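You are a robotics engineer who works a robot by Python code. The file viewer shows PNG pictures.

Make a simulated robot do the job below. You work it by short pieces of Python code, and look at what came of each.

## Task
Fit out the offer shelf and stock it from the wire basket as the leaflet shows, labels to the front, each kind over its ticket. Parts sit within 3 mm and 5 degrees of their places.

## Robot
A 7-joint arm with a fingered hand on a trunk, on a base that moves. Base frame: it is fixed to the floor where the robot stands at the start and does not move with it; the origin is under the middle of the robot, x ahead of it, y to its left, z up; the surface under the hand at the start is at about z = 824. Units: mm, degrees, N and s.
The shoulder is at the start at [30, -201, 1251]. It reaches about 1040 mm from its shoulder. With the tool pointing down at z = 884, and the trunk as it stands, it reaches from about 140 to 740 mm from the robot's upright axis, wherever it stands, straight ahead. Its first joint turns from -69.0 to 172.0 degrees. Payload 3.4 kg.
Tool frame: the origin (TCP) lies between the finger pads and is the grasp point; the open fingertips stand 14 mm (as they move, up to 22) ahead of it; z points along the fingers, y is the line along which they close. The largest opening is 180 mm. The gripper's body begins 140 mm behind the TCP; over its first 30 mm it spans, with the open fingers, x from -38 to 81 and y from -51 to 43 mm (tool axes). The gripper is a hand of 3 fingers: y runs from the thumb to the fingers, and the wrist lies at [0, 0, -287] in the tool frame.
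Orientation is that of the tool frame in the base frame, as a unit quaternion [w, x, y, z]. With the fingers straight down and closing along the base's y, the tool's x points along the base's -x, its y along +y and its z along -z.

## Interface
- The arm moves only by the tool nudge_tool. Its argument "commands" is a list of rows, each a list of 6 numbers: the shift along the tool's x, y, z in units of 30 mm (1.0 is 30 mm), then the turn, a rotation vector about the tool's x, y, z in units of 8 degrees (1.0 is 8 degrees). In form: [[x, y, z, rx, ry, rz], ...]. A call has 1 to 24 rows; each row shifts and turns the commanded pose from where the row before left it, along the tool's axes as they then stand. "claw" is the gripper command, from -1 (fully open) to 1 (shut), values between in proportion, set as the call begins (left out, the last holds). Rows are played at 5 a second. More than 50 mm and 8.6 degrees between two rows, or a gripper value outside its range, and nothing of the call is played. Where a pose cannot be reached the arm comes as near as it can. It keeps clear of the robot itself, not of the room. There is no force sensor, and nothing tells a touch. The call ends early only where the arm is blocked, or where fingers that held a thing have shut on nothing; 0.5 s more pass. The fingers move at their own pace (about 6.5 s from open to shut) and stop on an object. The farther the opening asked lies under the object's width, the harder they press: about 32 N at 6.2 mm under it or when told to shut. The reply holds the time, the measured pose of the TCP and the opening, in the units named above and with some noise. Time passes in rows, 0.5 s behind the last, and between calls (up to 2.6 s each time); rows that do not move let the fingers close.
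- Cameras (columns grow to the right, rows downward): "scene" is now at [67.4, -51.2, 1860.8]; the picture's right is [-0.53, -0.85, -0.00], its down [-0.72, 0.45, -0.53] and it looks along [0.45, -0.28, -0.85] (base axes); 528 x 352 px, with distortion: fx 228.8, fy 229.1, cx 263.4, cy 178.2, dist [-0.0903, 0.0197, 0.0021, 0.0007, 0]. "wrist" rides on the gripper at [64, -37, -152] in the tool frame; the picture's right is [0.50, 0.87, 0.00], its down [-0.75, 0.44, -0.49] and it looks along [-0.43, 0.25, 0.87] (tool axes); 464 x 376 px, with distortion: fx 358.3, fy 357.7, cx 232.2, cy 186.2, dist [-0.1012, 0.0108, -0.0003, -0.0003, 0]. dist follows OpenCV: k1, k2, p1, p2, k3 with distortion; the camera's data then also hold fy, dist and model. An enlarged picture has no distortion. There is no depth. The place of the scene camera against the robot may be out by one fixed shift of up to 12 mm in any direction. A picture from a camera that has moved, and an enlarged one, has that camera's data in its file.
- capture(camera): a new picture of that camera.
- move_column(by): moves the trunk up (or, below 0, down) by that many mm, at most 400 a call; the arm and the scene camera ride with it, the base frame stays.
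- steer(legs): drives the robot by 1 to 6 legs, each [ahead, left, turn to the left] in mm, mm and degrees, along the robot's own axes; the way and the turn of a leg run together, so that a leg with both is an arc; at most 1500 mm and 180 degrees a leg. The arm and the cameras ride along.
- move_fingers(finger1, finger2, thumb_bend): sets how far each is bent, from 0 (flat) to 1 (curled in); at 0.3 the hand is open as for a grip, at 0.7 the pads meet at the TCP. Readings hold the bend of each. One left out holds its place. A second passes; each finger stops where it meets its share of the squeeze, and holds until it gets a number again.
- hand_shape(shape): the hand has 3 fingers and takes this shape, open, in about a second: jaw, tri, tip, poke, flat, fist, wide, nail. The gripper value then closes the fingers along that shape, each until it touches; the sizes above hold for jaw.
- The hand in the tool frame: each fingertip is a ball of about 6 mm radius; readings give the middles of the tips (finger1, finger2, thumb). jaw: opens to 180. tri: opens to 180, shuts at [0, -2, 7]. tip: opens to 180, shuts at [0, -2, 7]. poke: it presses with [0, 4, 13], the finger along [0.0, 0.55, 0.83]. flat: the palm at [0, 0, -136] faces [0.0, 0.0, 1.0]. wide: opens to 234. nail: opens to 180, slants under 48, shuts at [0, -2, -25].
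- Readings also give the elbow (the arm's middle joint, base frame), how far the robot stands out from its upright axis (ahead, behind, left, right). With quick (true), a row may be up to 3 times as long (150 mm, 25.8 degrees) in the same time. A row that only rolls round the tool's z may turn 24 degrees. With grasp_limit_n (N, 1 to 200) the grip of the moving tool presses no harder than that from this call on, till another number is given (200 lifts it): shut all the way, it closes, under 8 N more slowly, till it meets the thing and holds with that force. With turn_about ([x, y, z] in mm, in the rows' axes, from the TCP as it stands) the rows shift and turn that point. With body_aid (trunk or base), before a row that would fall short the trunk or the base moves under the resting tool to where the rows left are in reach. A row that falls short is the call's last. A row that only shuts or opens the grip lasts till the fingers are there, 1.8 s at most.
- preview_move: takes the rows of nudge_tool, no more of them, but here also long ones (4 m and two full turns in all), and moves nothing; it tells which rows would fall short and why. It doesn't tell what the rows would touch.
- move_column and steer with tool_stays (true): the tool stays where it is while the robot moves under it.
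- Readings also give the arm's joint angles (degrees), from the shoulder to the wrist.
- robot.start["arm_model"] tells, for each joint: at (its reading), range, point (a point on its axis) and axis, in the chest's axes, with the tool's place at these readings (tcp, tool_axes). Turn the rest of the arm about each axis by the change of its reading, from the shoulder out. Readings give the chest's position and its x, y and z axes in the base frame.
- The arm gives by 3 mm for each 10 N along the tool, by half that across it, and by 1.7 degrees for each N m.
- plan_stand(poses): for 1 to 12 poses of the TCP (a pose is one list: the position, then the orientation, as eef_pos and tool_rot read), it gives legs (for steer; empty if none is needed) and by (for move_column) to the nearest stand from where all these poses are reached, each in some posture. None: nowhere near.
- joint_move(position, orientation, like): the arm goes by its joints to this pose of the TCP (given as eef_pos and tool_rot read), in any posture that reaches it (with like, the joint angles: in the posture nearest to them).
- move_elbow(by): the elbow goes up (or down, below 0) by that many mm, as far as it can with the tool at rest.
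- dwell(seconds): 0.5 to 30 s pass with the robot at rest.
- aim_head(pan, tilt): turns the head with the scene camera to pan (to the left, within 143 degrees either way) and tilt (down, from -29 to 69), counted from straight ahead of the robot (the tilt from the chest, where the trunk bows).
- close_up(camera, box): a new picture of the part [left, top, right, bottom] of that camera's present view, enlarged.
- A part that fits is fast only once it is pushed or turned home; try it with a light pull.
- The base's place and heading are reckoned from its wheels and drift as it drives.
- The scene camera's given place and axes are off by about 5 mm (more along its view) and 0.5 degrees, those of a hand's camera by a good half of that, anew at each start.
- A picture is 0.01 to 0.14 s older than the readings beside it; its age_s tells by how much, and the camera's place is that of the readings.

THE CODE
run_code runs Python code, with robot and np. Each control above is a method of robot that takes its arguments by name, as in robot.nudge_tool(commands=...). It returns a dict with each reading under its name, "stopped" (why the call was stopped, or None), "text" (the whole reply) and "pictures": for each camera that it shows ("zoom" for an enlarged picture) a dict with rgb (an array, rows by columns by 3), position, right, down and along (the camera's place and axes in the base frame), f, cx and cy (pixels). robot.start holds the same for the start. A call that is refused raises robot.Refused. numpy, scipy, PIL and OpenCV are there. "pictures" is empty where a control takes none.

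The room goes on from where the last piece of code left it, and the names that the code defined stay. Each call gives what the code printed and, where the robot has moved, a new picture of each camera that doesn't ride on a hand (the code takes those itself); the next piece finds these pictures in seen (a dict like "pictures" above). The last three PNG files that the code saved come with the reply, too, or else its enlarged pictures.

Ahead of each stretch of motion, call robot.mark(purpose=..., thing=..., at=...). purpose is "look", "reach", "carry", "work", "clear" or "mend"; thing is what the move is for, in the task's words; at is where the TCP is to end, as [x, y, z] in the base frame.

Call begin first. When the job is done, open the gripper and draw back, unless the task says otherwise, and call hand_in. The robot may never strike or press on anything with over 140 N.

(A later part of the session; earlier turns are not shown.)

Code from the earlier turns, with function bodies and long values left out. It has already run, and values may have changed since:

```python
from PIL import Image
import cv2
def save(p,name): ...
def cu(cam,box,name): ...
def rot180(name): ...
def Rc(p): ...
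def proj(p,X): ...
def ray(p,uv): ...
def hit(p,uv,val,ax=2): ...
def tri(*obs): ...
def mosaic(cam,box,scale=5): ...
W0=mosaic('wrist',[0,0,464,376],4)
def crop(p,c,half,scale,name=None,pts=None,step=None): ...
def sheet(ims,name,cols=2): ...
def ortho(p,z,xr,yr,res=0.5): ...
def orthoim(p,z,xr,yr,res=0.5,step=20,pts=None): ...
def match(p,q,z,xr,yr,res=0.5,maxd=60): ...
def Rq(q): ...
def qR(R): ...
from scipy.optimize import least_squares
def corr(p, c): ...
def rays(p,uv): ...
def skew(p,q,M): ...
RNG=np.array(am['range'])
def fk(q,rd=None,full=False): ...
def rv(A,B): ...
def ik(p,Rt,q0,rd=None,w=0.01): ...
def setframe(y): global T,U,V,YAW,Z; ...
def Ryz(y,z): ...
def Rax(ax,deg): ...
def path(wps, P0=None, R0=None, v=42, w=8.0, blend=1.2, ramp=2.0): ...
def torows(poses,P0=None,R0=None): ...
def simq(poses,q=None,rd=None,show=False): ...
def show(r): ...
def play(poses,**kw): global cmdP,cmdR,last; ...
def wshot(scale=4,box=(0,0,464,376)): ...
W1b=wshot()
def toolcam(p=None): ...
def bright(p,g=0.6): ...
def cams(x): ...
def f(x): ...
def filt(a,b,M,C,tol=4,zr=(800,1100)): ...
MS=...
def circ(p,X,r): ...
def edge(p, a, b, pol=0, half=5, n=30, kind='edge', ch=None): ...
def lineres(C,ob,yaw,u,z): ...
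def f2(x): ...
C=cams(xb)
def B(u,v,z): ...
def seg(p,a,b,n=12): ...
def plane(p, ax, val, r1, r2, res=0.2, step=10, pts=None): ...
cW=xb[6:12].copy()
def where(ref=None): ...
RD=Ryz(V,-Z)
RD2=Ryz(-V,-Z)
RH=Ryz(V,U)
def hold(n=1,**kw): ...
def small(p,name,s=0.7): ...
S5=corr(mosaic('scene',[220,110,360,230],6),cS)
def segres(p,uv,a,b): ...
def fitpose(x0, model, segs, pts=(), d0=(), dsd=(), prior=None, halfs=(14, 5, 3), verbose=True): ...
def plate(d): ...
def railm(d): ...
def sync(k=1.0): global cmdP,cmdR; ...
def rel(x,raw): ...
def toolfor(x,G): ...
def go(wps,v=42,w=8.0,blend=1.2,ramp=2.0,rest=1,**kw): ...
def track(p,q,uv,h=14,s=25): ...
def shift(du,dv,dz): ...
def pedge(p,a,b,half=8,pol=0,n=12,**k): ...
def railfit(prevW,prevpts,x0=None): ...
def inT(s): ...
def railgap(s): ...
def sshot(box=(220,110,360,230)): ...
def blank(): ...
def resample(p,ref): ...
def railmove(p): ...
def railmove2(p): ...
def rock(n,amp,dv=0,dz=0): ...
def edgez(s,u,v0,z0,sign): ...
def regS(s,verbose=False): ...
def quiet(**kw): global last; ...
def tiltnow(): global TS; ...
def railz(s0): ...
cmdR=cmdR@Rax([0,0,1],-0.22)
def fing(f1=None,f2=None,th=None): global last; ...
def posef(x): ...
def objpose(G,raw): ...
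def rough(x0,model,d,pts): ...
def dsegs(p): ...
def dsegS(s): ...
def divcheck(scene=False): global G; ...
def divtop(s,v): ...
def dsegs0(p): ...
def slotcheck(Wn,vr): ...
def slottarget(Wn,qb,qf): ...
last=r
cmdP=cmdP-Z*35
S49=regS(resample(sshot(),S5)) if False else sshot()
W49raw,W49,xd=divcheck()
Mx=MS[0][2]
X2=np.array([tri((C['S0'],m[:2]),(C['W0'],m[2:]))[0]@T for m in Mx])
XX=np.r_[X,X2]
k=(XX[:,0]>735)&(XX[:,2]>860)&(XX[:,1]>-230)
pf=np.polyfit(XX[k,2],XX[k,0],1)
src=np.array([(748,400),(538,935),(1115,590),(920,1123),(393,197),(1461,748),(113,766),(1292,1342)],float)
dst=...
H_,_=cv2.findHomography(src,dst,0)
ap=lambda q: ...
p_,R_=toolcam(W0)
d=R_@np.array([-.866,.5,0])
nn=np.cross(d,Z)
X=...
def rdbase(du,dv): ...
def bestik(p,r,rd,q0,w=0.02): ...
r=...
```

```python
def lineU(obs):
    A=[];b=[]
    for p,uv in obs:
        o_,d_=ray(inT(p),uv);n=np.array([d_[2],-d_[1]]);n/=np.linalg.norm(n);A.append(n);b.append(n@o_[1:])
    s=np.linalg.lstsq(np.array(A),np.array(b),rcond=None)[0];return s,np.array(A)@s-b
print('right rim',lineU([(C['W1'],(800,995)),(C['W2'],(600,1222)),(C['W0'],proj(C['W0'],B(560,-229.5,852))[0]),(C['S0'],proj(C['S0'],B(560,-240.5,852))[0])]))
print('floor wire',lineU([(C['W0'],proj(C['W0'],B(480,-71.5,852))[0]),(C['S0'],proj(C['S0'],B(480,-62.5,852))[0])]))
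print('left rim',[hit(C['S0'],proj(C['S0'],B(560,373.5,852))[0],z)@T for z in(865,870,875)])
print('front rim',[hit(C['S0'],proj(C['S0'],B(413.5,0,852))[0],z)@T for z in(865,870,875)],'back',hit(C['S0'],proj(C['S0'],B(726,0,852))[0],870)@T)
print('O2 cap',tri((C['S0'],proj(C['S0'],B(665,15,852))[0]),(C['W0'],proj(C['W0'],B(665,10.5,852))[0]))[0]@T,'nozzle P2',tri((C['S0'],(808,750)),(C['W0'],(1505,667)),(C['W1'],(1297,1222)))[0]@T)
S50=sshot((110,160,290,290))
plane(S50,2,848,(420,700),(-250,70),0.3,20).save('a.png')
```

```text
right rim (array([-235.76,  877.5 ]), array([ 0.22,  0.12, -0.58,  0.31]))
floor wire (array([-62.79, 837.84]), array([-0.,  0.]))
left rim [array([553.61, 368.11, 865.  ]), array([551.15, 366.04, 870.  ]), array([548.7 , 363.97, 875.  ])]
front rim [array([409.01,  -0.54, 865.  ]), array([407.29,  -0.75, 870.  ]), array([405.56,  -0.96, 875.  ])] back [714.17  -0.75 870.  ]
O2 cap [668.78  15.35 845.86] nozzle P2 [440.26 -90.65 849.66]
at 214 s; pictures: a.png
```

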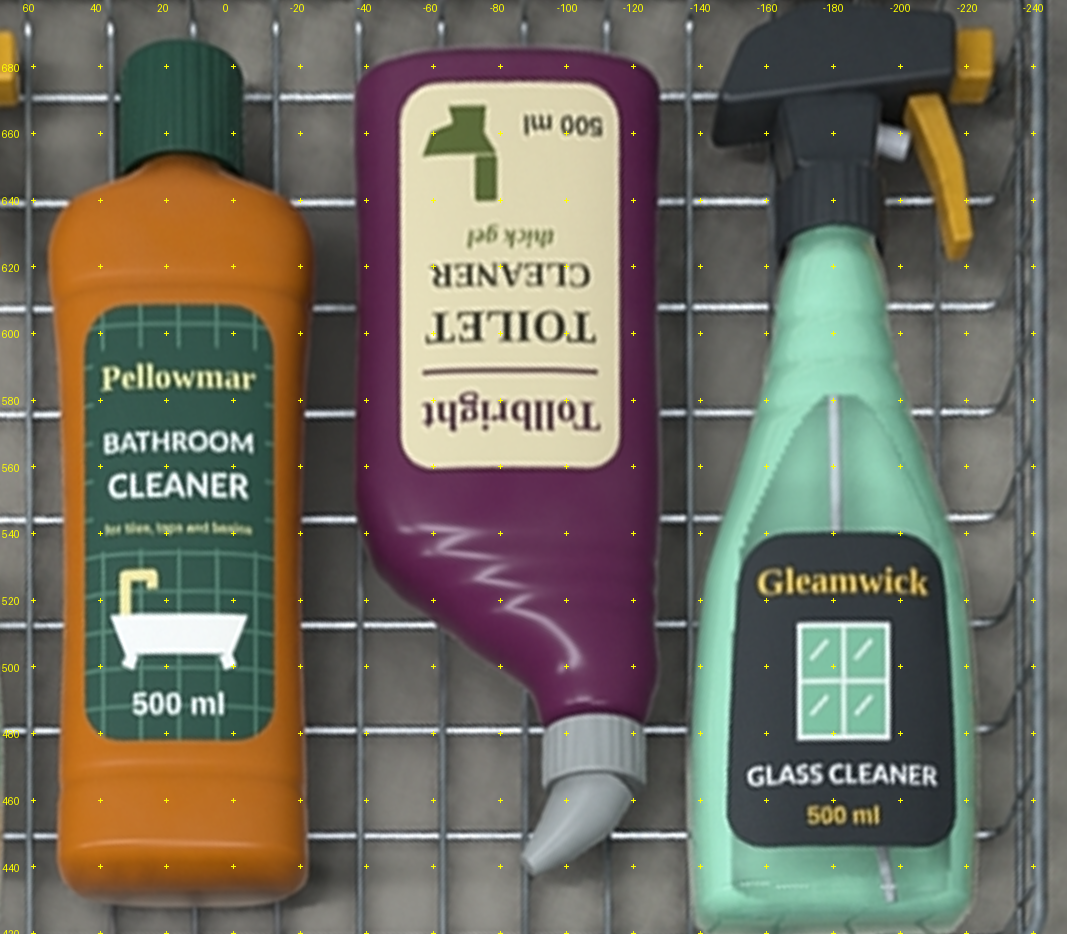

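```python
robot.mark(purpose='work',thing='second divider',at=toolcam()[0].tolist())
r=go([(shift(.8,0,-3.5),None)],v=2.5,ramp=1,rest=0);where()
robot.mark(purpose='clear',thing='second divider',at=B(520,-440,1080).tolist())
r=hold(1,claw=0.68,grasp_limit_n=200)
cmdP=cmdP+B(-3,1.5,0)
r=go([(B(705,-484,1000),None),(B(520,-440,1080),RD)],v=38,blend=.8,ramp=1.5,rest=0);where(RD)
S51=sshot();print(divtop(S51,-377.8),divtop(S51,-483.8))
def jsim(q0,q1,n=9):
    for t in np.linspace(0,1,n):
        p,r_,pts=fk(np.array(q0)*(1-t)+np.array(q1)*t,None,True);print((p@T).round(),'z',(r_[:,2]@T).round(2),'x',(r_[:,0]@T).round(2),'elbow',(pts[3]@T).round(),'wrist',(pts[5]@T).round())
for q0 in([80,40,-100,80,-90,80,110],[120,60,-130,80,-80,70,110]):
    q,e=bestik(B(585,-165,1000),RD,last,q0);print(q,e);jsim(last['joint angles'],q)
crop(S51,(340,300),(240,220),1.2,'a.png')
```

```text
t 214.5 stop None pos [ 656.7 -551.3  924.7] err [-3.62  1.86  2.9 ] rot err(tool) [ 0.03  0.1  -0.04] width 5.3
  bend [0.7, 0.7, 0.69] tips [[3.3, 5.1, 6.1], [-3.6, 4.9, 5.6], [-0.4, -5.7, 4.8]] q [-62.0, 143.6, -2.9, 42.0, -11.7, 69.5, 64.8] elbow [328.8, -430.1, 1313.4] base [0.0, -2.1, 0.2] chest [19.1, -6.5, 1216.3]
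TCP uvz [ 708.14 -482.93  924.3 ] minus cmd [-4.22  1.39  2.5 ] rot vs ref [ 0.06  0.12 -0.  ]
t 215.9 stop None pos [ 656.9 -551.7  922.8] err [-3.42  1.46  1.  ] rot err(tool) [-0.08  0.22 -0.04] width 29.7
  bend [0.64, 0.64, 0.63] tips [[17.7, 11.1, 6.6], [-18.1, 9.7, 7.0], [0.4, -21.2, 7.1]] q [-62.3, 143.6, -2.9, 41.9, -11.6, 69.4, 64.7] elbow [328.1, -428.3, 1315.0] base [0.0, -2.1, 0.2] chest [21.8, -6.5, 1216.3]
t 219.0 stop None pos [ 475.5 -492.4 1079.7] err [ 2.13 -2.58 -0.3 ] rot err(tool) [ 0.23 -0.01  0.22] width 29.5
  bend [0.64, 0.64, 0.63] tips [[17.7, 11.1, 6.6], [-18.1, 9.7, 7.0], [0.4, -21.2, 7.1]] q [-9.9, 134.3, -9.9, 89.0, -43.8, 70.7, 88.0] elbow [125.3, -476.8, 1467.2] base [0.0, -2.1, 0.2] chest [18.2, -6.8, 1216.8]
TCP uvz [ 521.38 -442.36 1080.67] minus cmd [ 1.38 -2.36  0.67] rot vs ref [ 0.23 -0.01  0.08]
[[ 659.05 -379.8   951.92]
 [ 761.97 -379.8   953.  ]
 [ 674.92 -375.8   878.05]] [[ 659.68 -485.8   951.78]
 [ 762.26 -485.8   952.54]
 [ 674.92 -481.8   878.04]]
[104.22  48.84 -96.05  87.38 -82.83  92.69 134.07] 0.00405042655122282
[ 518. -437. 1084.] z [ 0.   -0.01 -1.  ] x [-1.  0. -0.] elbow [ 174. -465. 1467.] wrist [ 518. -435. 1372.]
[ 477. -495. 1066.] z [ 0.04  0.1  -0.99] x [-0.98  0.22 -0.02] elbow [ 114. -519. 1420.] wrist [ 466. -522. 1352.]
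[ 451. -505. 1021.] z [ 0.05  0.22 -0.97] x [-0.94  0.34  0.03] elbow [  83. -557. 1353.] wrist [ 436. -569. 1300.]
[ 449. -474.  970.] z [ 0.03  0.34 -0.94] x [-0.92  0.38  0.11] elbow [  85. -576. 1281.] wrist [ 440. -572. 1240.]
[ 468. -412.  933.] z [-0.01  0.42 -0.91] x [-0.92  0.34  0.17] elbow [ 119. -577. 1219.] wrist [ 473. -533. 1193.]
[ 497. -336.  918.] z [-0.08  0.44 -0.9 ] x [-0.95  0.25  0.2 ] elbow [ 177. -561. 1181.] wrist [ 519. -461. 1176.]
[ 528. -261.  927.] z [-0.12  0.37 -0.92] x [-0.97  0.15  0.19] elbow [ 245. -531. 1177.] wrist [ 562. -367. 1192.]
[ 556. -202.  955.] z [-0.1   0.22 -0.97] x [-0.99  0.06  0.12] elbow [ 309. -488. 1207.] wrist [ 586. -264. 1234.]
[ 585. -165. 1000.] z [ 0.  0. -1.] x [-1.  0.  0.] elbow [ 354. -436. 1267.] wrist [ 585. -165. 1287.]
[ 121.66   45.19 -122.85   88.01  -69.58   79.67  130.95] 0.0029562538590860903
[ 518. -437. 1084.] z [ 0.   -0.01 -1.  ] x [-1.  0. -0.] elbow [ 174. -465. 1467.] wrist [ 518. -435. 1372.]
[ 475. -500. 1062.] z [ 0.06  0.12 -0.99] x [-0.97  0.25 -0.03] elbow [ 106. -522. 1417.] wrist [ 457. -536. 1346.]
[ 452. -504. 1007.] z [ 0.09  0.28 -0.95] x [-0.92  0.39  0.03] elbow [  73. -561. 1343.] wrist [ 425. -585. 1281.]
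[ 458. -455.  951.] z [ 0.08  0.43 -0.9 ] x [-0.9   0.41  0.12] elbow [  82. -578. 1266.] wrist [ 435. -579. 1209.]
[ 483. -372.  916.] z [ 0.02  0.53 -0.85] x [-0.92  0.34  0.19] elbow [ 127. -576. 1208.] wrist [ 478. -525. 1160.]
[ 511. -282.  910.] z [-0.07  0.54 -0.84] x [-0.95  0.22  0.22] elbow [ 195. -555. 1183.] wrist [ 531. -438. 1150.]
[ 534. -207.  924.] z [-0.13  0.45 -0.88] x [-0.97  0.11  0.2 ] elbow [ 266. -520. 1200.] wrist [ 572. -337. 1177.]
[ 556. -165.  953.] z [-0.12  0.26 -0.96] x [-0.99  0.03  0.13] elbow [ 321. -475. 1256.] wrist [ 589. -241. 1228.]
[ 585. -165. 1000.] z [ 0.  0. -1.] x [-1.  0.  0.] elbow [ 343. -423. 1340.] wrist [ 585. -165. 1287.]
at 219 s; pictures: scene, a.png
```

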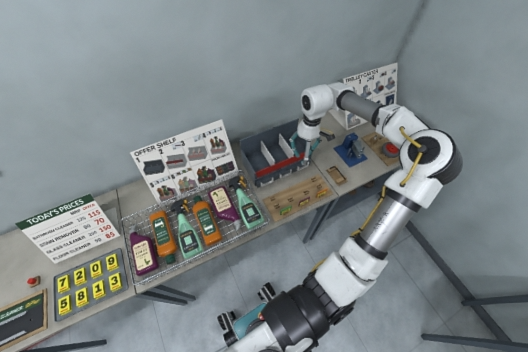

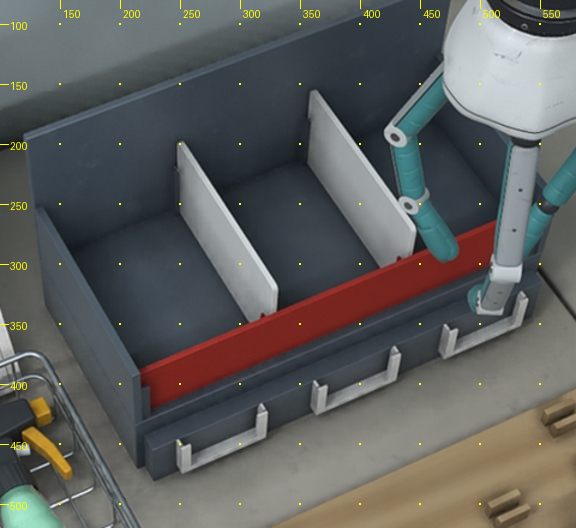

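```python
def jmove(p,Rm,like):
    global last,cmdP,cmdR
    r=robot.joint_move(position=[float(x) for x in p],orientation=qR(Rm),like=[float(x) for x in like]);last=r;cmdP=np.array(p,float);cmdR=Rm;show(r);return r
robot.mark(purpose='reach',thing='glass cleaner bottle',at=B(585,-165,855).tolist())
q,e=bestik(B(560,-190,1060),RD,last,[80,40,-100,80,-90,80,110]);print(q)
try: r=jmove(B(560,-190,1060),RD,q);where(RD)
except robot.Refused as ex: print('refused',ex)
blank()
```

```text
[113.36  52.65 -99.69  90.6  -77.74  96.4  133.35]
t 224.4 stop None pos [ 539.  -245.1 1060.4] err [ 0.82 -0.02  0.4 ] rot err(tool) [-0.13 -0.22 -0.01] width 29.5
  bend [0.64, 0.64, 0.63] tips [[17.7, 11.1, 6.6], [-18.1, 9.7, 7.0], [0.4, -21.2, 7.1]] q [115.1, 52.3, -101.5, 91.4, -76.8, 95.6, 134.1] elbow [277.1, -487.1, 1308.3] base [0.0, -2.1, 0.2] chest [19.0, -6.8, 1218.0]
TCP uvz [ 560.35 -188.92 1060.55] minus cmd [0.35 1.08 0.55] rot vs ref [-0.25 -0.17 -0.1 ]
at 224 s; pictures: scene, n.png
```

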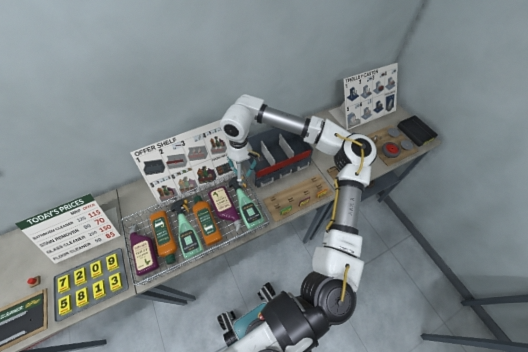

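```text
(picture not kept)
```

```python
def bend(r): return 0.7-(r-6)/225
def fermat(lo,up,th):
    # ball centres (w to the left, h up) -> TCP, roll, radii (finger1 is the lower one)
    def f(x):
        w,h,rho,r1,r2,r3=x;d=lambda a:np.array([np.cos(np.radians(a)),np.sin(np.radians(a))]);c=np.array([w,h])
        return np.r_[c+r1*d(rho-60)-lo,c+r2*d(rho+60)-up,c+r3*d(rho+180)-th]
    return least_squares(f,[10,130,0,40,40,60]).x
def graspG(g,pitch,depth=0):
    # tool pose in the bottle frame (u back, v left, z up); the tips lie `depth` behind the mid-plane
    Rt=Rax([0,1,0],pitch)@Rax([1,0,0],g[2])@Ryz([0,1,0],[1,0,0]);pt=np.array([depth,g[0],g[1]])-Rt[:,2]*7
    return Rt,pt
def lying(ub,v,z,far=True,yaw=0):
    Rb=Rax([0,0,1],yaw+(0 if far else 180))@Rax([0,1,0],90);return T@Rb,B(ub,v,z)
def standing(u,v,z=877.8,yaw=0): return T@Rax([0,0,1],yaw),B(u,v,z)
def toolat(bp,GG): return bp[1]+bp[0]@GG[1],bp[0]@GG[0]
def tipsat(tp,rr): return tp[0]+np.array([[.866*rr[0],.5*rr[0],7],[-.866*rr[1],.5*rr[1],7],[0,-rr[2],7]])@tp[1].T
gG=fermat((39,119),(22.5,182),(-28,151));print(gG)
GG=graspG(gG,0,1);bp=lying(428,-180.6,847.5,True,0.4);tp=toolat(bp,GG);pre=gG[3:]+[5,12,3];print(tp[0]@T,bend(pre))
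W52raw=wshot(4,(60,0,400,300));W52=corr(W52raw,cW)
plane(W52,2,847.5,(490,700),(-260,-20),0.3,20,pts=[(q[0],q[1],7) for q in tipsat(tp,pre)@T]).save('a.png')
```

```text
[ 11.34 155.79   6.94  46.03  28.49  39.63]
[ 583.7  -168.17  853.5 ] [0.5  0.55 0.54]
cam in tool [  64.26  -36.43 -152.13] [0. 0. 0.] [[0.5014, 0.8653, -0.0025], [-0.7539, 0.4355, -0.4919], [-0.4246, 0.2485, 0.8706]]
at 224 s; pictures: a.png
```

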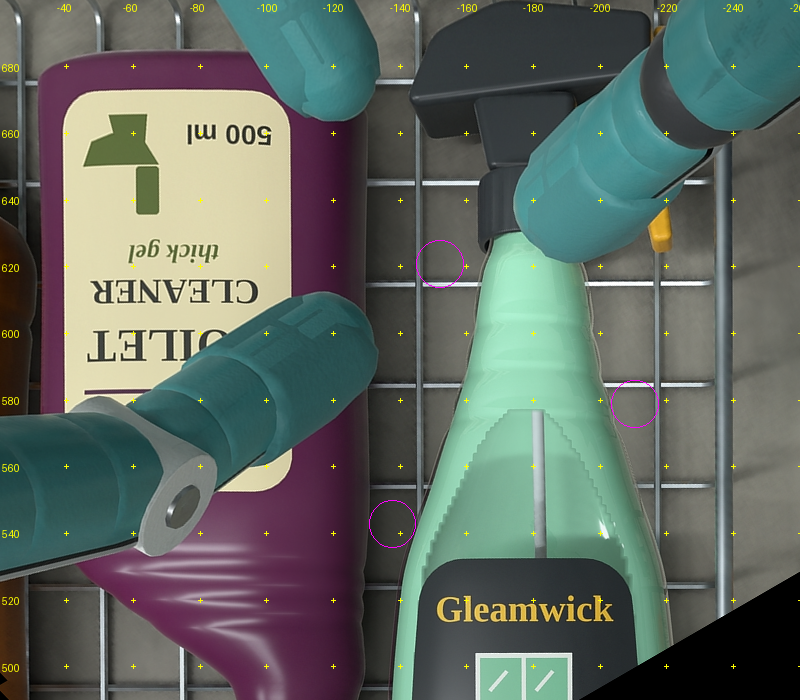

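```python
def graspG(g,pitch,depth=0,lean=0):
    Rt=Rax([0,0,1],-lean)@Rax([0,1,0],pitch)@Rax([1,0,0],g[2])@Ryz([0,1,0],[1,0,0])
    pt=Rax([0,0,1],-lean)@np.array([0,g[0],0])+np.array([depth,0,g[1]])-Rt[:,2]*7
    return Rt,pt
gG=fermat((40,121),(24,184),(-29,153));GG=graspG(gG,0,0,9);bp=lying(428,-180.3,847.5,True,0.4);tp=toolat(bp,GG);pre=gG[3:]+[3,10,3.5]
print(gG,tipsat(tp,pre)@T,tp[1][:,2]@T)
sync(0.7)
r=go([(tp[0]+Z*42,tp[1])],v=35,rest=0,claw=0.2)
r=fing(*bend(pre));where(tp[1])
W53raw=wshot(4,(60,0,400,300));W53=corr(W53raw,cW)
def tipsnow():
    p,r_=toolcam();return (p+np.array(last['fingertips'])@r_.T)@T
print(tipsnow()-[0,0,42])
plane(W53,2,847.5,(520,680),(-260,-100),0.3,20,pts=[(q[0],q[1],7) for q in tipsnow()]).save('a.png')
```

```text
[ 12.67 157.82   6.59  45.85  28.53  41.94] [[ 546.3  -138.2   840.96]
 [ 620.98 -151.32  843.12]
 [ 580.82 -211.31  852.58]] [ 0.   -0.16 -0.99]
t 226.3 stop None pos [ 565.6 -225.6  892.9] err [-0.61 -2.23 -1.53] rot err(tool) [ 0.09  0.31 -0.11] width 71.4
  bend [0.54, 0.54, 0.54] tips [[35.7, 21.5, 7.6], [-35.8, 21.3, 7.2], [-0.2, -42.4, 7.3]] q [103.0, 42.5, -109.1, 87.9, -88.3, 85.0, 146.2] elbow [338.7, -440.4, 1255.5] base [0.0, -2.1, 0.2] chest [19.0, -5.5, 1216.9]
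t 227.2 stop None pos [ 565.4 -225.7  893.1] err [-0.81 -2.33 -1.33] rot err(tool) [-0.03  0.21 -0.1 ] width 68.3
  bend [0.51, 0.55, 0.52] tips [[42.3, 25.4, 6.6], [-34.6, 20.3, 6.5], [-0.4, -47.3, 7.3]] q [103.0, 42.6, -109.0, 88.0, -88.3, 84.9, 146.1] elbow [338.5, -436.8, 1257.2] base [0.0, -2.1, 0.2] chest [18.8, -5.6, 1216.9]
TCP uvz [ 585.01 -167.49  892.38] minus cmd [-0.71 -1.89 -2.05] rot vs ref [ 0.    0.07 -0.05]
cam in tool [  64.6   -36.27 -151.23] [0. 0. 0.] [[0.4993, 0.8663, 0.0018], [-0.7533, 0.4352, -0.4933], [-0.4281, 0.245, 0.8699]]
[[ 545.67 -139.1   839.21]
 [ 621.58 -152.23  841.38]
 [ 580.34 -215.12  850.53]]
at 227 s; pictures: scene, a.png
```

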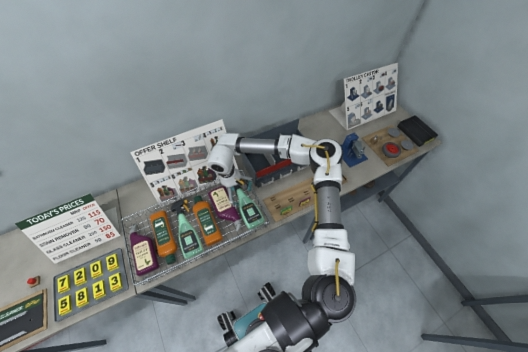

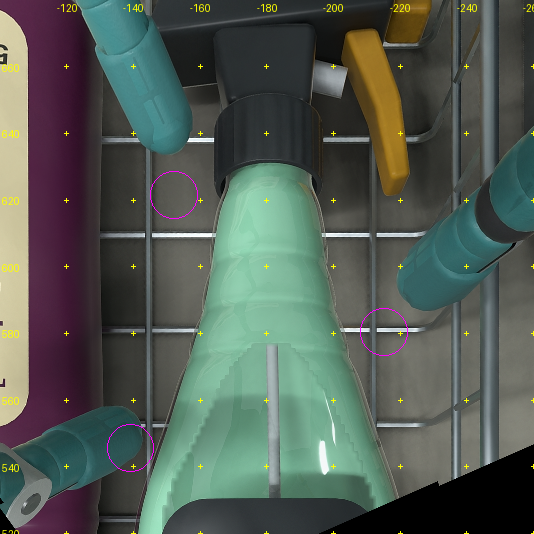

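```python
r=go([(shift(.5,2,-10),None),(shift(.5,2,-39),None)],v=10,blend=.5,ramp=1.5,rest=0);where(tp[1]);print(tipsnow())
W54raw=wshot(3,(60,0,400,300));W54=corr(W54raw,cW)
r=fing(*bend(gG[3:]-[14,18,9]));where(tp[1]);print(tipsnow())
W55raw=wshot(3,(60,0,400,300));W55=corr(W55raw,cW)
def thumbs(ps,name='a.png',s=0.42): sheet([Image.fromarray(p['rgb']).resize((int(p['rgb'].shape[1]*s),int(p['rgb'].shape[0]*s)),Image.LANCZOS) for p in ps],name,len(ps))
thumbs([W54,W55])
```

```text
t 229.0 stop None pos [ 565.9 -224.3  857.4] err [-1.01 -2.87  1.97] rot err(tool) [-0.03  0.2  -0.21] width 68.3
  bend [0.51, 0.55, 0.52] tips [[42.5, 23.5, 7.8], [-34.6, 20.3, 6.5], [-0.4, -47.3, 7.3]] q [99.6, 41.8, -109.7, 87.0, -90.2, 81.9, 146.5] elbow [343.0, -435.0, 1240.1] base [0.0, -2.1, 0.2] chest [18.7, -5.8, 1216.9]
TCP uvz [ 585.09 -167.22  855.25] minus cmd [-1.13 -3.63 -0.18] rot vs ref [-0.02  0.18 -0.1 ]
[[ 545.31 -140.88  843.28]
 [ 621.63 -151.94  846.18]
 [ 580.44 -214.86  855.38]]
cam in tool [  64.5   -37.21 -149.76] [0. 0. 0.] [[0.4983, 0.867, 0.0003], [-0.7548, 0.434, -0.4918], [-0.4266, 0.2448, 0.8706]]
t 230.3 stop None pos [ 565.6 -222.2  855.9] err [-1.31 -0.77  0.47] rot err(tool) [0.08 0.21 0.02] width 41.4
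  bend [0.61, 0.68, 0.56] tips [[22.6, 15.1, 7.5], [-6.8, 8.6, 8.5], [0.1, -36.9, 6.8]] q [99.6, 41.7, -109.8, 87.0, -90.4, 81.9, 146.8] elbow [342.4, -433.9, 1240.5] base [0.0, -2.1, 0.2] chest [19.2, -5.6, 1216.9]
TCP uvz [ 585.61 -165.47  854.35] minus cmd [-0.6  -1.88 -1.08] rot vs ref [ 0.05  0.17 -0.09]
[[ 564.73 -149.44  844.25]
 [ 593.27 -159.08  844.71]
 [ 581.58 -202.76  853.4 ]]
cam in tool [  63.34  -37.85 -150.25] [0. 0. 0.] [[0.5017, 0.865, -0.0], [-0.7529, 0.4366, -0.4924], [-0.4259, 0.2471, 0.8704]]
at 230 s; pictures: scene, a.png
```

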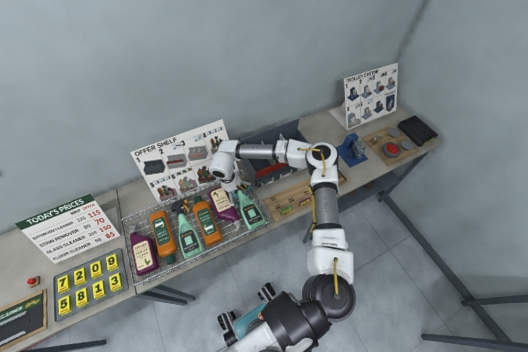

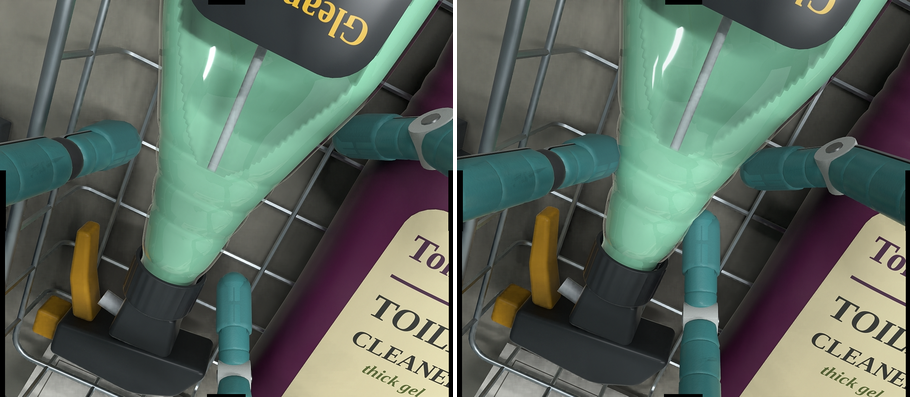

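```python
print(last['text'])
S55=sshot((200,160,290,240))
pp=[(q[0],q[1],6) for q in tipsnow()]
sheet([plane(W54,2,847.5,(510,680),(-250,-110),0.3,20),plane(W55,2,847.5,(510,680),(-250,-110),0.3,20,pts=pp),plane(S55,2,847.5,(400,700),(-250,-110),0.53,20,pts=pp)],'a.png',3)
```

```text
time_s: 230.3
eef_pos: [565.6, -222.2, 855.9]
tool_rot: [-0.001, 0.104, 0.992, -0.079]
width: 41.4
shape: fingers
bend: [0.61, 0.68, 0.56]
fingertips: [[22.6, 15.1, 7.5], [-6.8, 8.6, 8.5], [0.1, -36.9, 6.8]]
joint angles: [99.6, 41.7, -109.8, 87.0, -90.4, 81.9, 146.8]
elbow: [342.4, -433.9, 1240.5]
trunk travel left (down, up): [-323.0, 220.0]
robot x, y, heading: [0.0, -2.1, 0.2]
stands out: [669.0, 256.0, 239.0, 522.0]
chest position: [19.2, -5.6, 1216.9]
chest axes: [[0.9983, 0.0002, -0.0579], [0.0, 1.0, 0.0043], [0.0579, -0.0043, 0.9983]]
head pan, tilt: [-32.1, 57.8]
at 230 s; pictures: a.png
```

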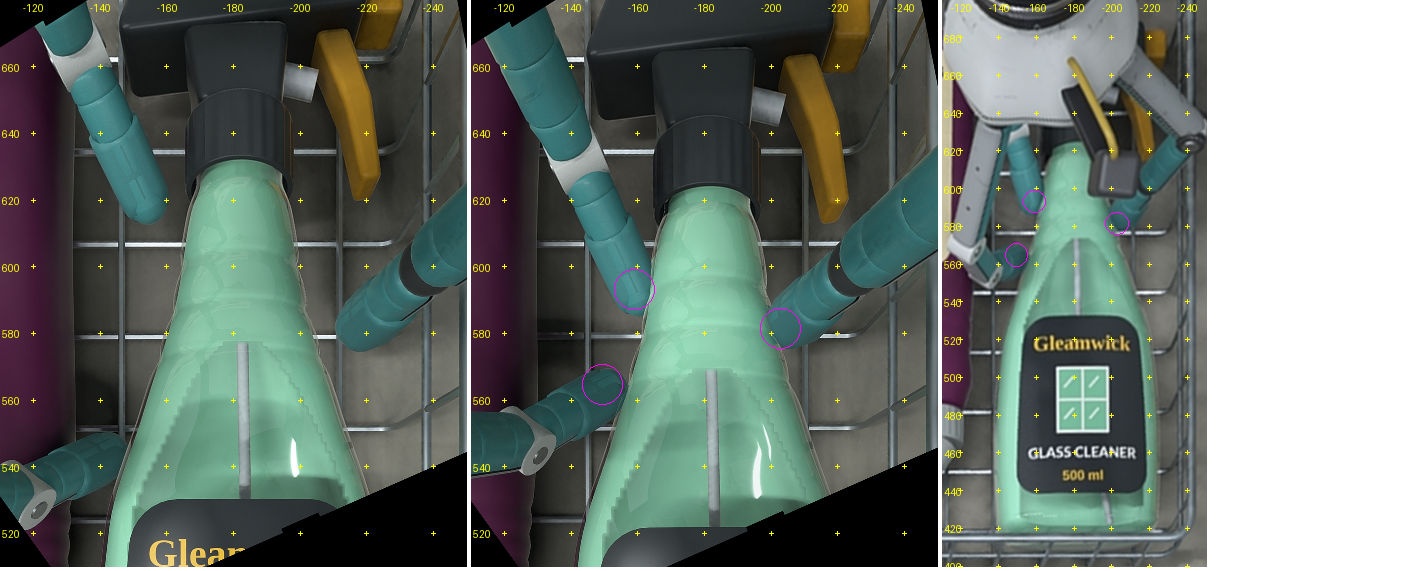

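```python
robot.mark(purpose='mend',thing='glass cleaner bottle',at=B(579,-166,855).tolist())
r=fing(*bend(gG[3:]+[-1,-1,2]));where(tp[1]);print(tipsnow())
r=go([(shift(-7,-.5,1),None)],v=4,ramp=1,rest=0);where(tp[1]);print(tipsnow())
W54raw=wshot(3,(60,0,400,300));W54=corr(W54raw,cW);pp0=[(q[0],q[1],6) for q in tipsnow()]
r=fing(th=bend(gG[5]-16));where(tp[1]);print(tipsnow())
W55raw=wshot(3,(60,0,400,300));W55=corr(W55raw,cW);pp=[(q[0],q[1],6) for q in tipsnow()]
sheet([plane(W54,2,847.5,(510,650),(-240,-120),0.3,20,pts=pp0),plane(W55,2,847.5,(510,650),(-240,-120),0.3,20,pts=pp)],'a.png',2)
```

```text
t 231.7 stop None pos [ 566.  -221.9  856.3] err [-0.91 -0.47  0.87] rot err(tool) [-0.05  0.11  0.03] width 63.7
  bend [0.52, 0.6, 0.53] tips [[39.7, 22.6, 6.7], [-24.4, 15.3, 8.3], [0.2, -44.0, 6.5]] q [99.6, 41.7, -109.7, 86.9, -90.3, 81.9, 146.7] elbow [342.4, -433.9, 1240.5] base [0.0, -2.1, 0.2] chest [18.8, -5.6, 1216.9]
TCP uvz [ 585.9  -165.07  854.81] minus cmd [-0.32 -1.47 -0.63] rot vs ref [-0.03  0.14 -0.06]
[[ 548.84 -139.71  844.08]
 [ 611.79 -153.91  844.61]
 [ 580.99 -209.27  855.2 ]]
t 232.8 stop None pos [ 559.  -223.4  855.8] err [-0.89 -2.17 -0.63] rot err(tool) [-0.05  0.11  0.03] width 64.0
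  bend [0.52, 0.6, 0.53] tips [[41.6, 23.7, 6.4], [-24.4, 15.1, 8.1], [0.4, -44.2, 7.4]] q [99.7, 42.4, -109.8, 88.6, -90.6, 81.9, 147.7] elbow [339.1, -436.4, 1239.6] base [0.0, -2.1, 0.2] chest [18.8, -5.6, 1216.9]
TCP uvz [ 577.87 -165.76  855.2 ] minus cmd [-1.35 -1.67 -1.23] rot vs ref [-0.08 -0.01 -0.01]
[[ 539.08 -139.05  844.47]
 [ 603.77 -154.78  845.31]
 [ 572.72 -210.28  854.69]]
cam in tool [  65.03  -36.54 -151.35] [0. 0. 0.] [[0.5006, 0.8657, 0.0004], [-0.7529, 0.4355, -0.4934], [-0.4274, 0.2466, 0.8698]]
t 234.0 stop None pos [ 559.1 -223.5  856.3] err [-0.79 -2.27 -0.13] rot err(tool) [ 0.09  0.29 -0.33] width 52.8
  bend [0.51, 0.59, 0.61] tips [[41.2, 26.0, 7.8], [-24.8, 19.8, 7.1], [0.2, -28.1, 8.0]] q [99.7, 42.3, -109.8, 88.5, -90.5, 82.0, 147.4] elbow [339.1, -436.4, 1239.6] base [0.0, -2.1, 0.2] chest [18.6, -5.8, 1216.9]
TCP uvz [ 578.56 -166.46  855.6 ] minus cmd [-0.66 -2.36 -0.84] rot vs ref [ 0.08  0.17 -0.34]
[[ 540.21 -137.98  843.23]
 [ 605.23 -150.63  845.83]
 [ 575.47 -195.3   852.1 ]]
cam in tool [  64.43  -36.96 -151.15] [0. 0. 0.] [[0.5001, 0.866, 0.0009], [-0.753, 0.4354, -0.4934], [-0.4276, 0.2461, 0.8698]]
at 234 s; pictures: scene, a.png
```

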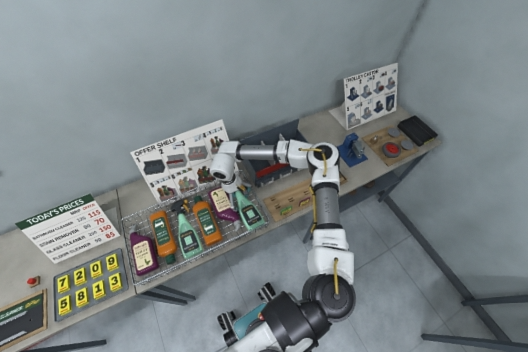

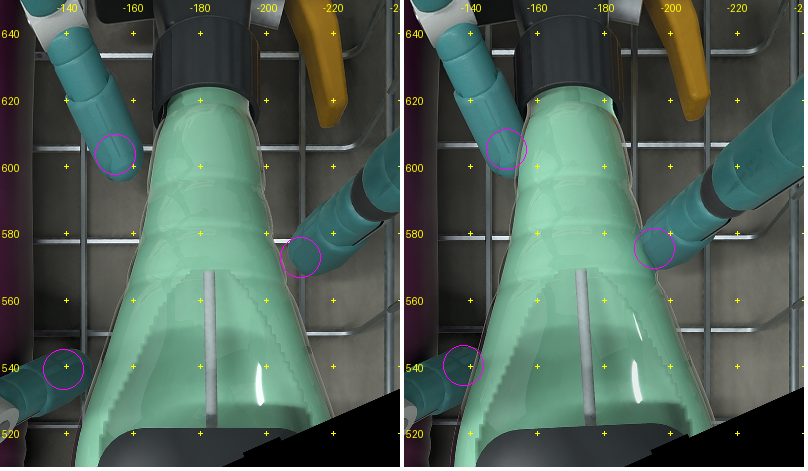

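```python
W55raw=wshot(4);W55=corr(W55raw,cW)
robot.mark(purpose='carry',thing='glass cleaner bottle',at=B(733,-425,1036).tolist())
r=go([(shift(0,0,20),None,10),(shift(0,0,130),None)],v=30,blend=.8,ramp=1.5,rest=0);where(tp[1])
W56raw=wshot(4);W56=corr(W56raw,cW)
sheet([crop(p,(1000,760),(560,760),.5) for p in(W55,W56)],'a.png')
```

```text
cam in tool [  64.43  -36.96 -151.15] [0. 0. 0.] [[0.5001, 0.866, 0.0009], [-0.753, 0.4354, -0.4934], [-0.4276, 0.2461, 0.8698]]
t 236.1 stop None pos [ 560.  -222.3  987.3] err [ 0.11 -1.07  0.87] rot err(tool) [ 0.07  0.08 -0.09] width 48.6
  bend [0.52, 0.6, 0.61] tips [[39.9, 23.1, 7.7], [-24.5, 14.3, 6.9], [0.0, -25.3, 5.9]] q [109.1, 43.2, -105.2, 88.8, -84.2, 93.3, 145.5] elbow [328.1, -443.1, 1296.4] base [0.0, -2.1, 0.2] chest [19.6, -5.1, 1220.1]
TCP uvz [ 578.54 -164.59  984.6 ] minus cmd [-0.68 -0.5  -1.83] rot vs ref [-0.09  0.07 -0.05]
cam in tool [  65.06  -36.49 -149.31] [0. 0. 0.] [[0.4994, 0.8664, -0.0022], [-0.7543, 0.4335, -0.493], [-0.4262, 0.2479, 0.87]]
at 236 s; pictures: scene, a.png
```

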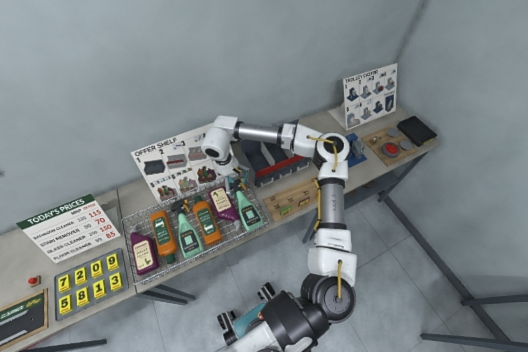

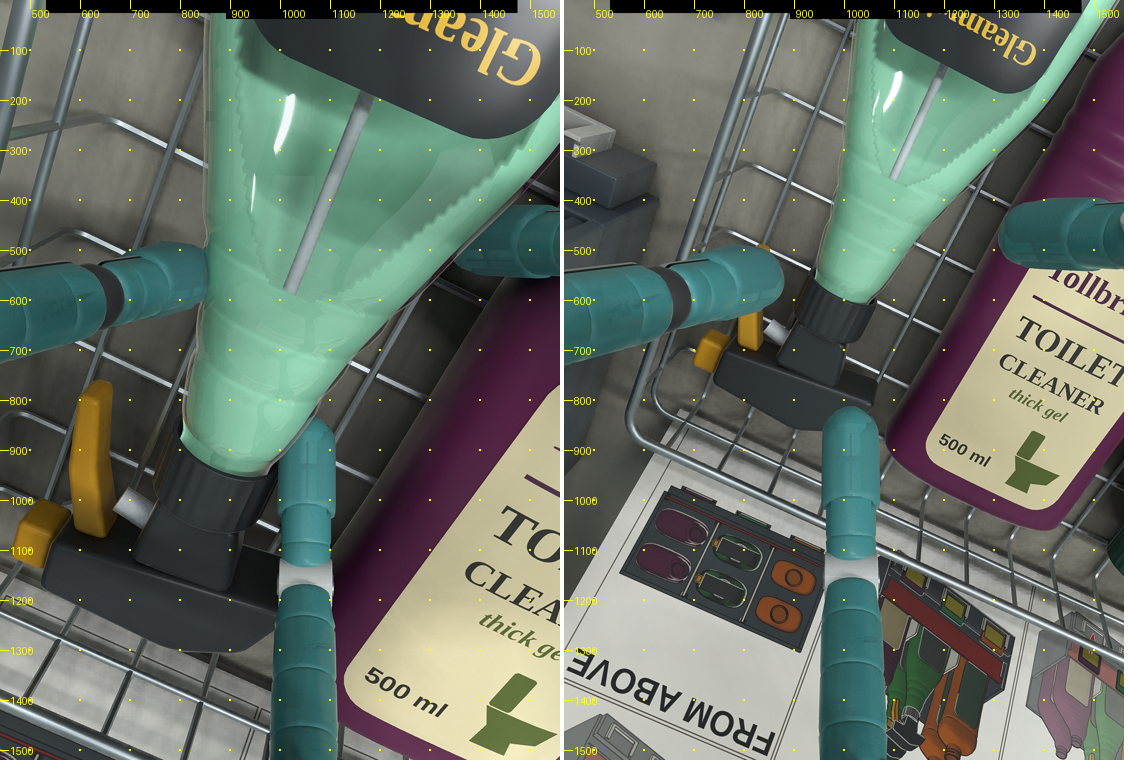

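```python
S57=sshot((110,160,290,290))
print('neck ring',tri((W52,proj(W52,B(630.5,-180,847.5))[0]),(W53,proj(W53,B(631,-180,847.5))[0]),(S50,proj(S50,B(632.5,-179,848))[0]))[0]@T)
print('trigger tip',tri((W52,proj(W52,B(625,-218.5,847.5))[0]),(W53,proj(W53,B(621.5,-218,847.5))[0]),(S50,proj(S50,B(622.5,-217,848))[0]),(C['W0'],(906,842)))[0]@T)
plane(S57,2,847,(400,710),(-250,260),0.45,20).save('a.png')
```

```text
neck ring [ 631.11 -179.65  848.09]
trigger tip [ 626.12 -218.65  841.27]
at 236 s; pictures: a.png
```

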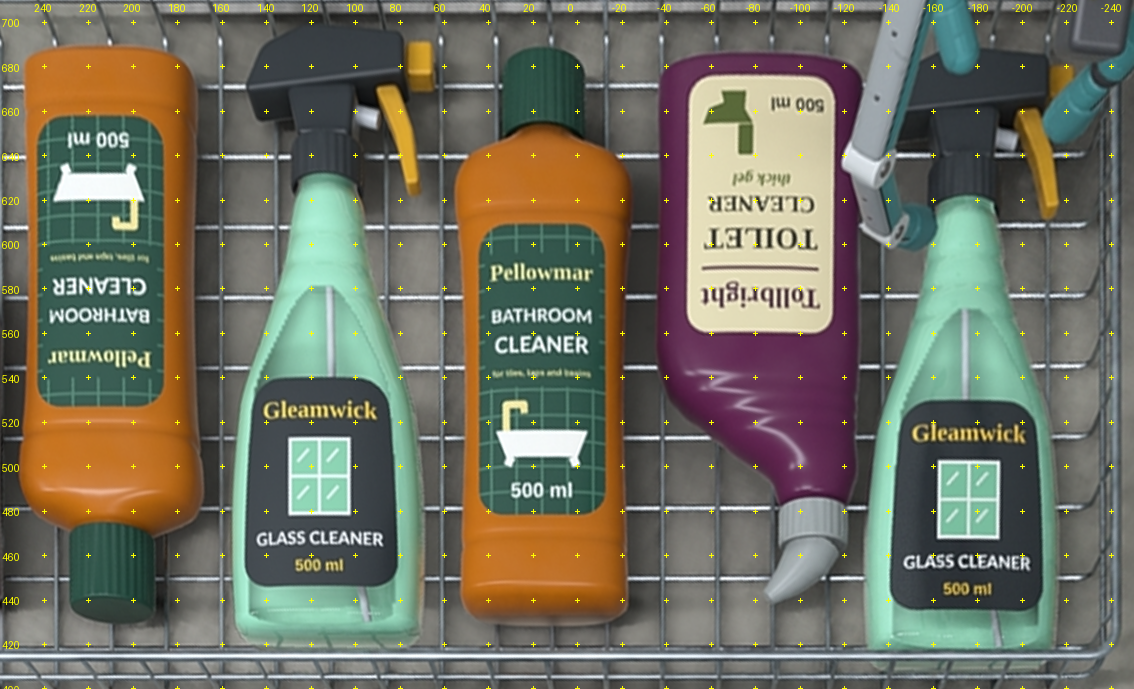

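```python
gG=fermat((45,99),(24.5,168),(-39.5,121));GG=graspG(gG,0,4,0);bp=lying(428,111.4,846.3,True,0.2);tp=toolat(bp,GG);pre=gG[3:]+[1.5,3,7]
print(gG,tipsat(tp,pre)@T)
robot.mark(purpose='reach',thing='glass cleaner bottle',at=tp[0].tolist())
sync(0.7)
ps=path([(tp[0]+Z*75,tp[1]),(tp[0]+Z*46,tp[1],20)]);print(simq(ps))
r=play(ps);r=fing(*bend(pre));where(tp[1])
W58raw=wshot(3);W58=corr(W58raw,cW);print(tipsnow()-[0,0,46])
plane(W58,2,846.3,(480,660),(30,200),0.35,20,pts=[(q[0],q[1],6.5) for q in tipsnow()]).save('a.png')
```

```text
[ 13.61 132.99  12.72  46.27  36.66  54.45] [[525.74 157.76 842.3 ]
 [598.77 137.39 842.3 ]
 [547.62  65.49 842.3 ]]
(array([  97.02,   12.15, -102.58,   72.22,  -82.55,   80.03,  167.26]), np.float64(0.0), 5)
t 238.6 stop None pos [571.1  68.2 897.8] err [ 0.42 -0.52  2.5 ] rot err(tool) [0.36 0.06 0.04] width 48.7
  bend [0.52, 0.6, 0.61] tips [[39.9, 23.1, 7.7], [-24.5, 14.3, 6.9], [0.0, -25.3, 5.9]] q [97.1, 11.7, -102.3, 72.1, -82.8, 80.7, 167.7] elbow [418.0, -248.1, 1244.0] base [0.0, -2.1, 0.2] chest [20.3, -2.7, 1221.7]
t 239.5 stop None pos [570.9  68.  898. ] err [ 0.22 -0.72  2.7 ] rot err(tool) [0.24 0.08 0.04] width 81.7
  bend [0.51, 0.55, 0.45] tips [[42.6, 25.7, 6.8], [-34.6, 19.7, 6.6], [0.2, -61.7, 7.1]] q [97.1, 11.8, -102.3, 72.2, -82.8, 80.6, 167.7] elbow [418.1, -248.7, 1244.0] base [0.0, -2.1, 0.2] chest [20.2, -2.9, 1221.7]
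TCP uvz [562.26 123.94 896.29] minus cmd [ 1.32 -1.53  0.99] rot vs ref [ 0.11 -0.06  0.08]
cam in tool [  63.18  -37.91 -150.06] [0. 0. 0.] [[0.4994, 0.8664, -0.0009], [-0.7533, 0.4337, -0.4945], [-0.428, 0.2476, 0.8692]]
[[526.3  158.3  843.4 ]
 [600.33 135.61 843.69]
 [548.61  63.76 843.31]]
at 240 s; pictures: scene, a.png
```

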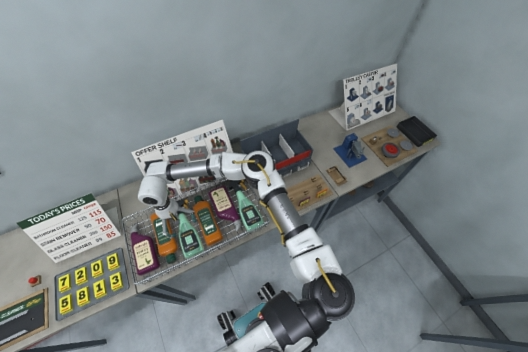

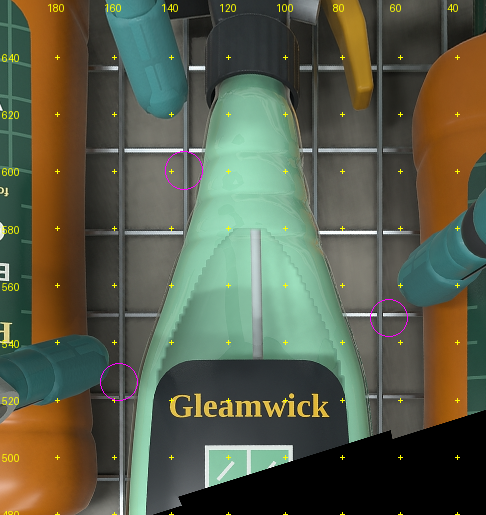

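```python
r=go([(shift(1.5,.5,-10),None),(shift(1.5,.3,-47.5),None)],v=12,blend=.5,ramp=1.5,rest=0);where(tp[1]);print(tipsnow())
W59raw=wshot(3);W59=corr(W59raw,cW);pp0=[(q[0],q[1],6) for q in tipsnow()]
r=fing(th=bend(gG[5]-24));where(tp[1]);print(tipsnow())
W60raw=wshot(3);W60=corr(W60raw,cW);pp=[(q[0],q[1],6) for q in tipsnow()]
sheet([plane(W59,2,846,(490,650),(40,190),0.4,20,pts=pp0),plane(W60,2,846,(490,650),(40,190),0.4,20,pts=pp)],'a.png',2)
```

```text
t 241.1 stop None pos [572.9  65.6 848.2] err [ 0.7  -3.27  0.4 ] rot err(tool) [0.24 0.08 0.04] width 81.7
  bend [0.51, 0.55, 0.45] tips [[42.6, 25.7, 6.8], [-35.2, 20.6, 8.0], [0.2, -61.7, 7.1]] q [93.3, 11.0, -104.0, 70.5, -85.1, 77.3, 167.2] elbow [419.6, -243.4, 1213.9] base [0.0, -2.1, 0.2] chest [20.2, -2.9, 1221.7]
TCP uvz [563.11 123.24 847.7 ] minus cmd [ 0.67 -2.54 -0.1 ] rot vs ref [ 0.26 -0.06  0.07]
[[527.14 157.57 840.73]
 [601.96 135.63 839.64]
 [549.47  63.03 840.88]]
cam in tool [  64.86  -36.36 -151.36] [0. 0. 0.] [[0.4995, 0.8664, 0.0015], [-0.7532, 0.4352, -0.4934], [-0.4279, 0.2452, 0.8699]]
t 242.2 stop None pos [573.   66.1 848. ] err [ 0.8  -2.77  0.2 ] rot err(tool) [0.36 0.06 0.04] width 62.8
  bend [0.51, 0.55, 0.57] tips [[41.3, 26.9, 6.6], [-36.3, 21.2, 6.9], [0.7, -38.2, 8.9]] q [93.2, 11.0, -104.0, 70.3, -85.1, 77.4, 166.9] elbow [417.7, -243.5, 1215.3] base [0.0, -2.1, 0.2] chest [20.6, -2.9, 1221.7]
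TCP uvz [562.96 122.8  846.7 ] minus cmd [ 0.52 -2.97 -1.1 ] rot vs ref [ 0.41  0.12 -0.01]
[[528.44 157.97 840.  ]
 [602.97 135.59 839.58]
 [553.97  85.61 838.08]]
cam in tool [  64.27  -37.32 -150.8 ] [0. 0. 0.] [[0.5007, 0.8656, 0.0002], [-0.7542, 0.4365, -0.4905], [-0.4246, 0.2453, 0.8715]]
at 242 s; pictures: scene, a.png
```

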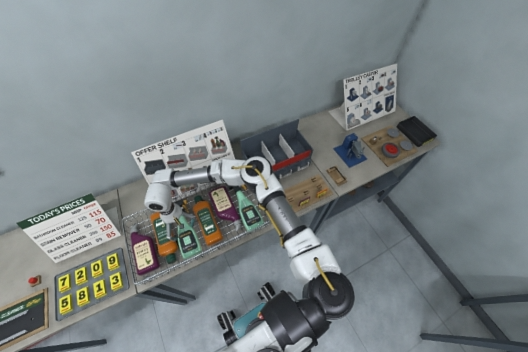

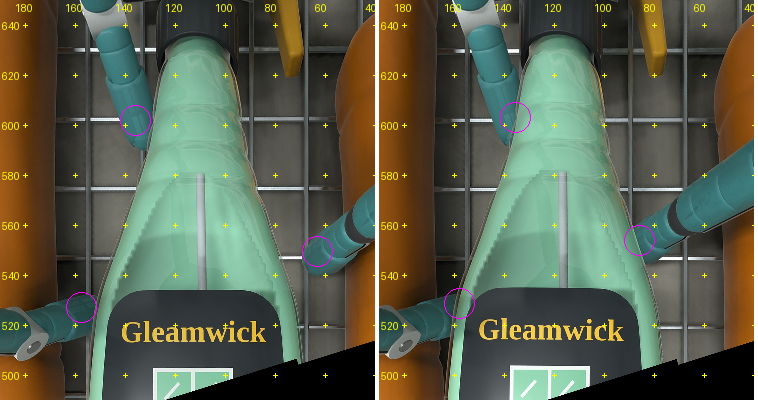

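```python
robot.mark(purpose='carry',thing='glass cleaner bottle',at=B(738,-422,1011).tolist())
r=go([(shift(0,0,15),None)],v=6,ramp=1,rest=0);where(tp[1])
W61raw=wshot(3);W61=corr(W61raw,cW)
sheet([crop(p,(750,570),(480,570),.55) for p in(W60,W61)],'a.png')
```

```text
t 243.7 stop None pos [573.1  66.9 863.4] err [ 0.9  -1.97  0.6 ] rot err(tool) [ 0.32 -0.17  0.15] width 62.2
  bend [0.5, 0.54, 0.57] tips [[43.3, 25.5, 7.7], [-36.9, 18.5, 8.2], [0.7, -38.2, 8.9]] q [94.5, 11.3, -103.5, 71.2, -84.7, 78.3, 167.5] elbow [417.5, -245.6, 1221.6] base [0.0, -2.1, 0.2] chest [20.8, -2.8, 1221.7]
TCP uvz [564.14 123.78 863.21] minus cmd [ 1.7  -2.    0.41] rot vs ref [ 0.28 -0.26  0.04]
cam in tool [  63.54  -37.23 -151.68] [0. 0. 0.] [[0.5018, 0.865, 0.0002], [-0.7524, 0.4365, -0.4931], [-0.4266, 0.2473, 0.87]]
at 244 s; pictures: scene, a.png
```

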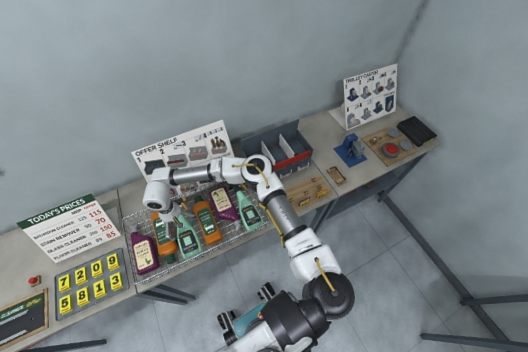

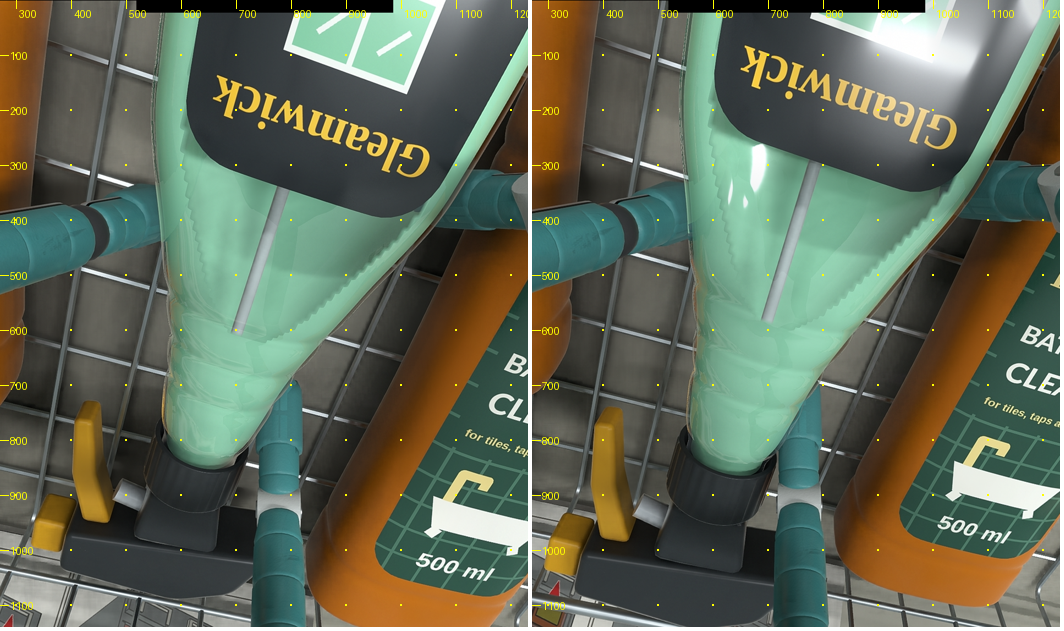

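```python
print(gG,GG,tp)
show(last)
S=sshot((110,160,290,290)); small(S,'a.png',0.9)
small(W61 if 'rgb' in W61 else W61,'b.png',0.5); small(W60,'c.png',0.5)
```

```text
[ 13.61 132.99  12.72  46.27  36.66  54.45] (array([[ 0.  ,  0.  ,  1.  ],
       [ 0.22,  0.98,  0.  ],
       [-0.98,  0.22,  0.  ]]), array([ -3.  ,  13.61, 132.99])) (array([570.68,  68.72, 849.3 ]), array([[-0.95,  0.31,  0.  ],
       [ 0.31,  0.95, -0.  ],
       [-0.  ,  0.  , -1.  ]]))
t 243.7 stop None pos [573.1  66.9 863.4] err [ 0.9  -1.97  0.6 ] rot err(tool) [ 0.32 -0.17  0.15] width 62.2
  bend [0.5, 0.54, 0.57] tips [[43.3, 25.5, 7.7], [-36.9, 18.5, 8.2], [0.7, -38.2, 8.9]] q [94.5, 11.3, -103.5, 71.2, -84.7, 78.3, 167.5] elbow [417.5, -245.6, 1221.6] base [0.0, -2.1, 0.2] chest [20.8, -2.8, 1221.7]
at 244 s; pictures: a.png, b.png, c.png
```

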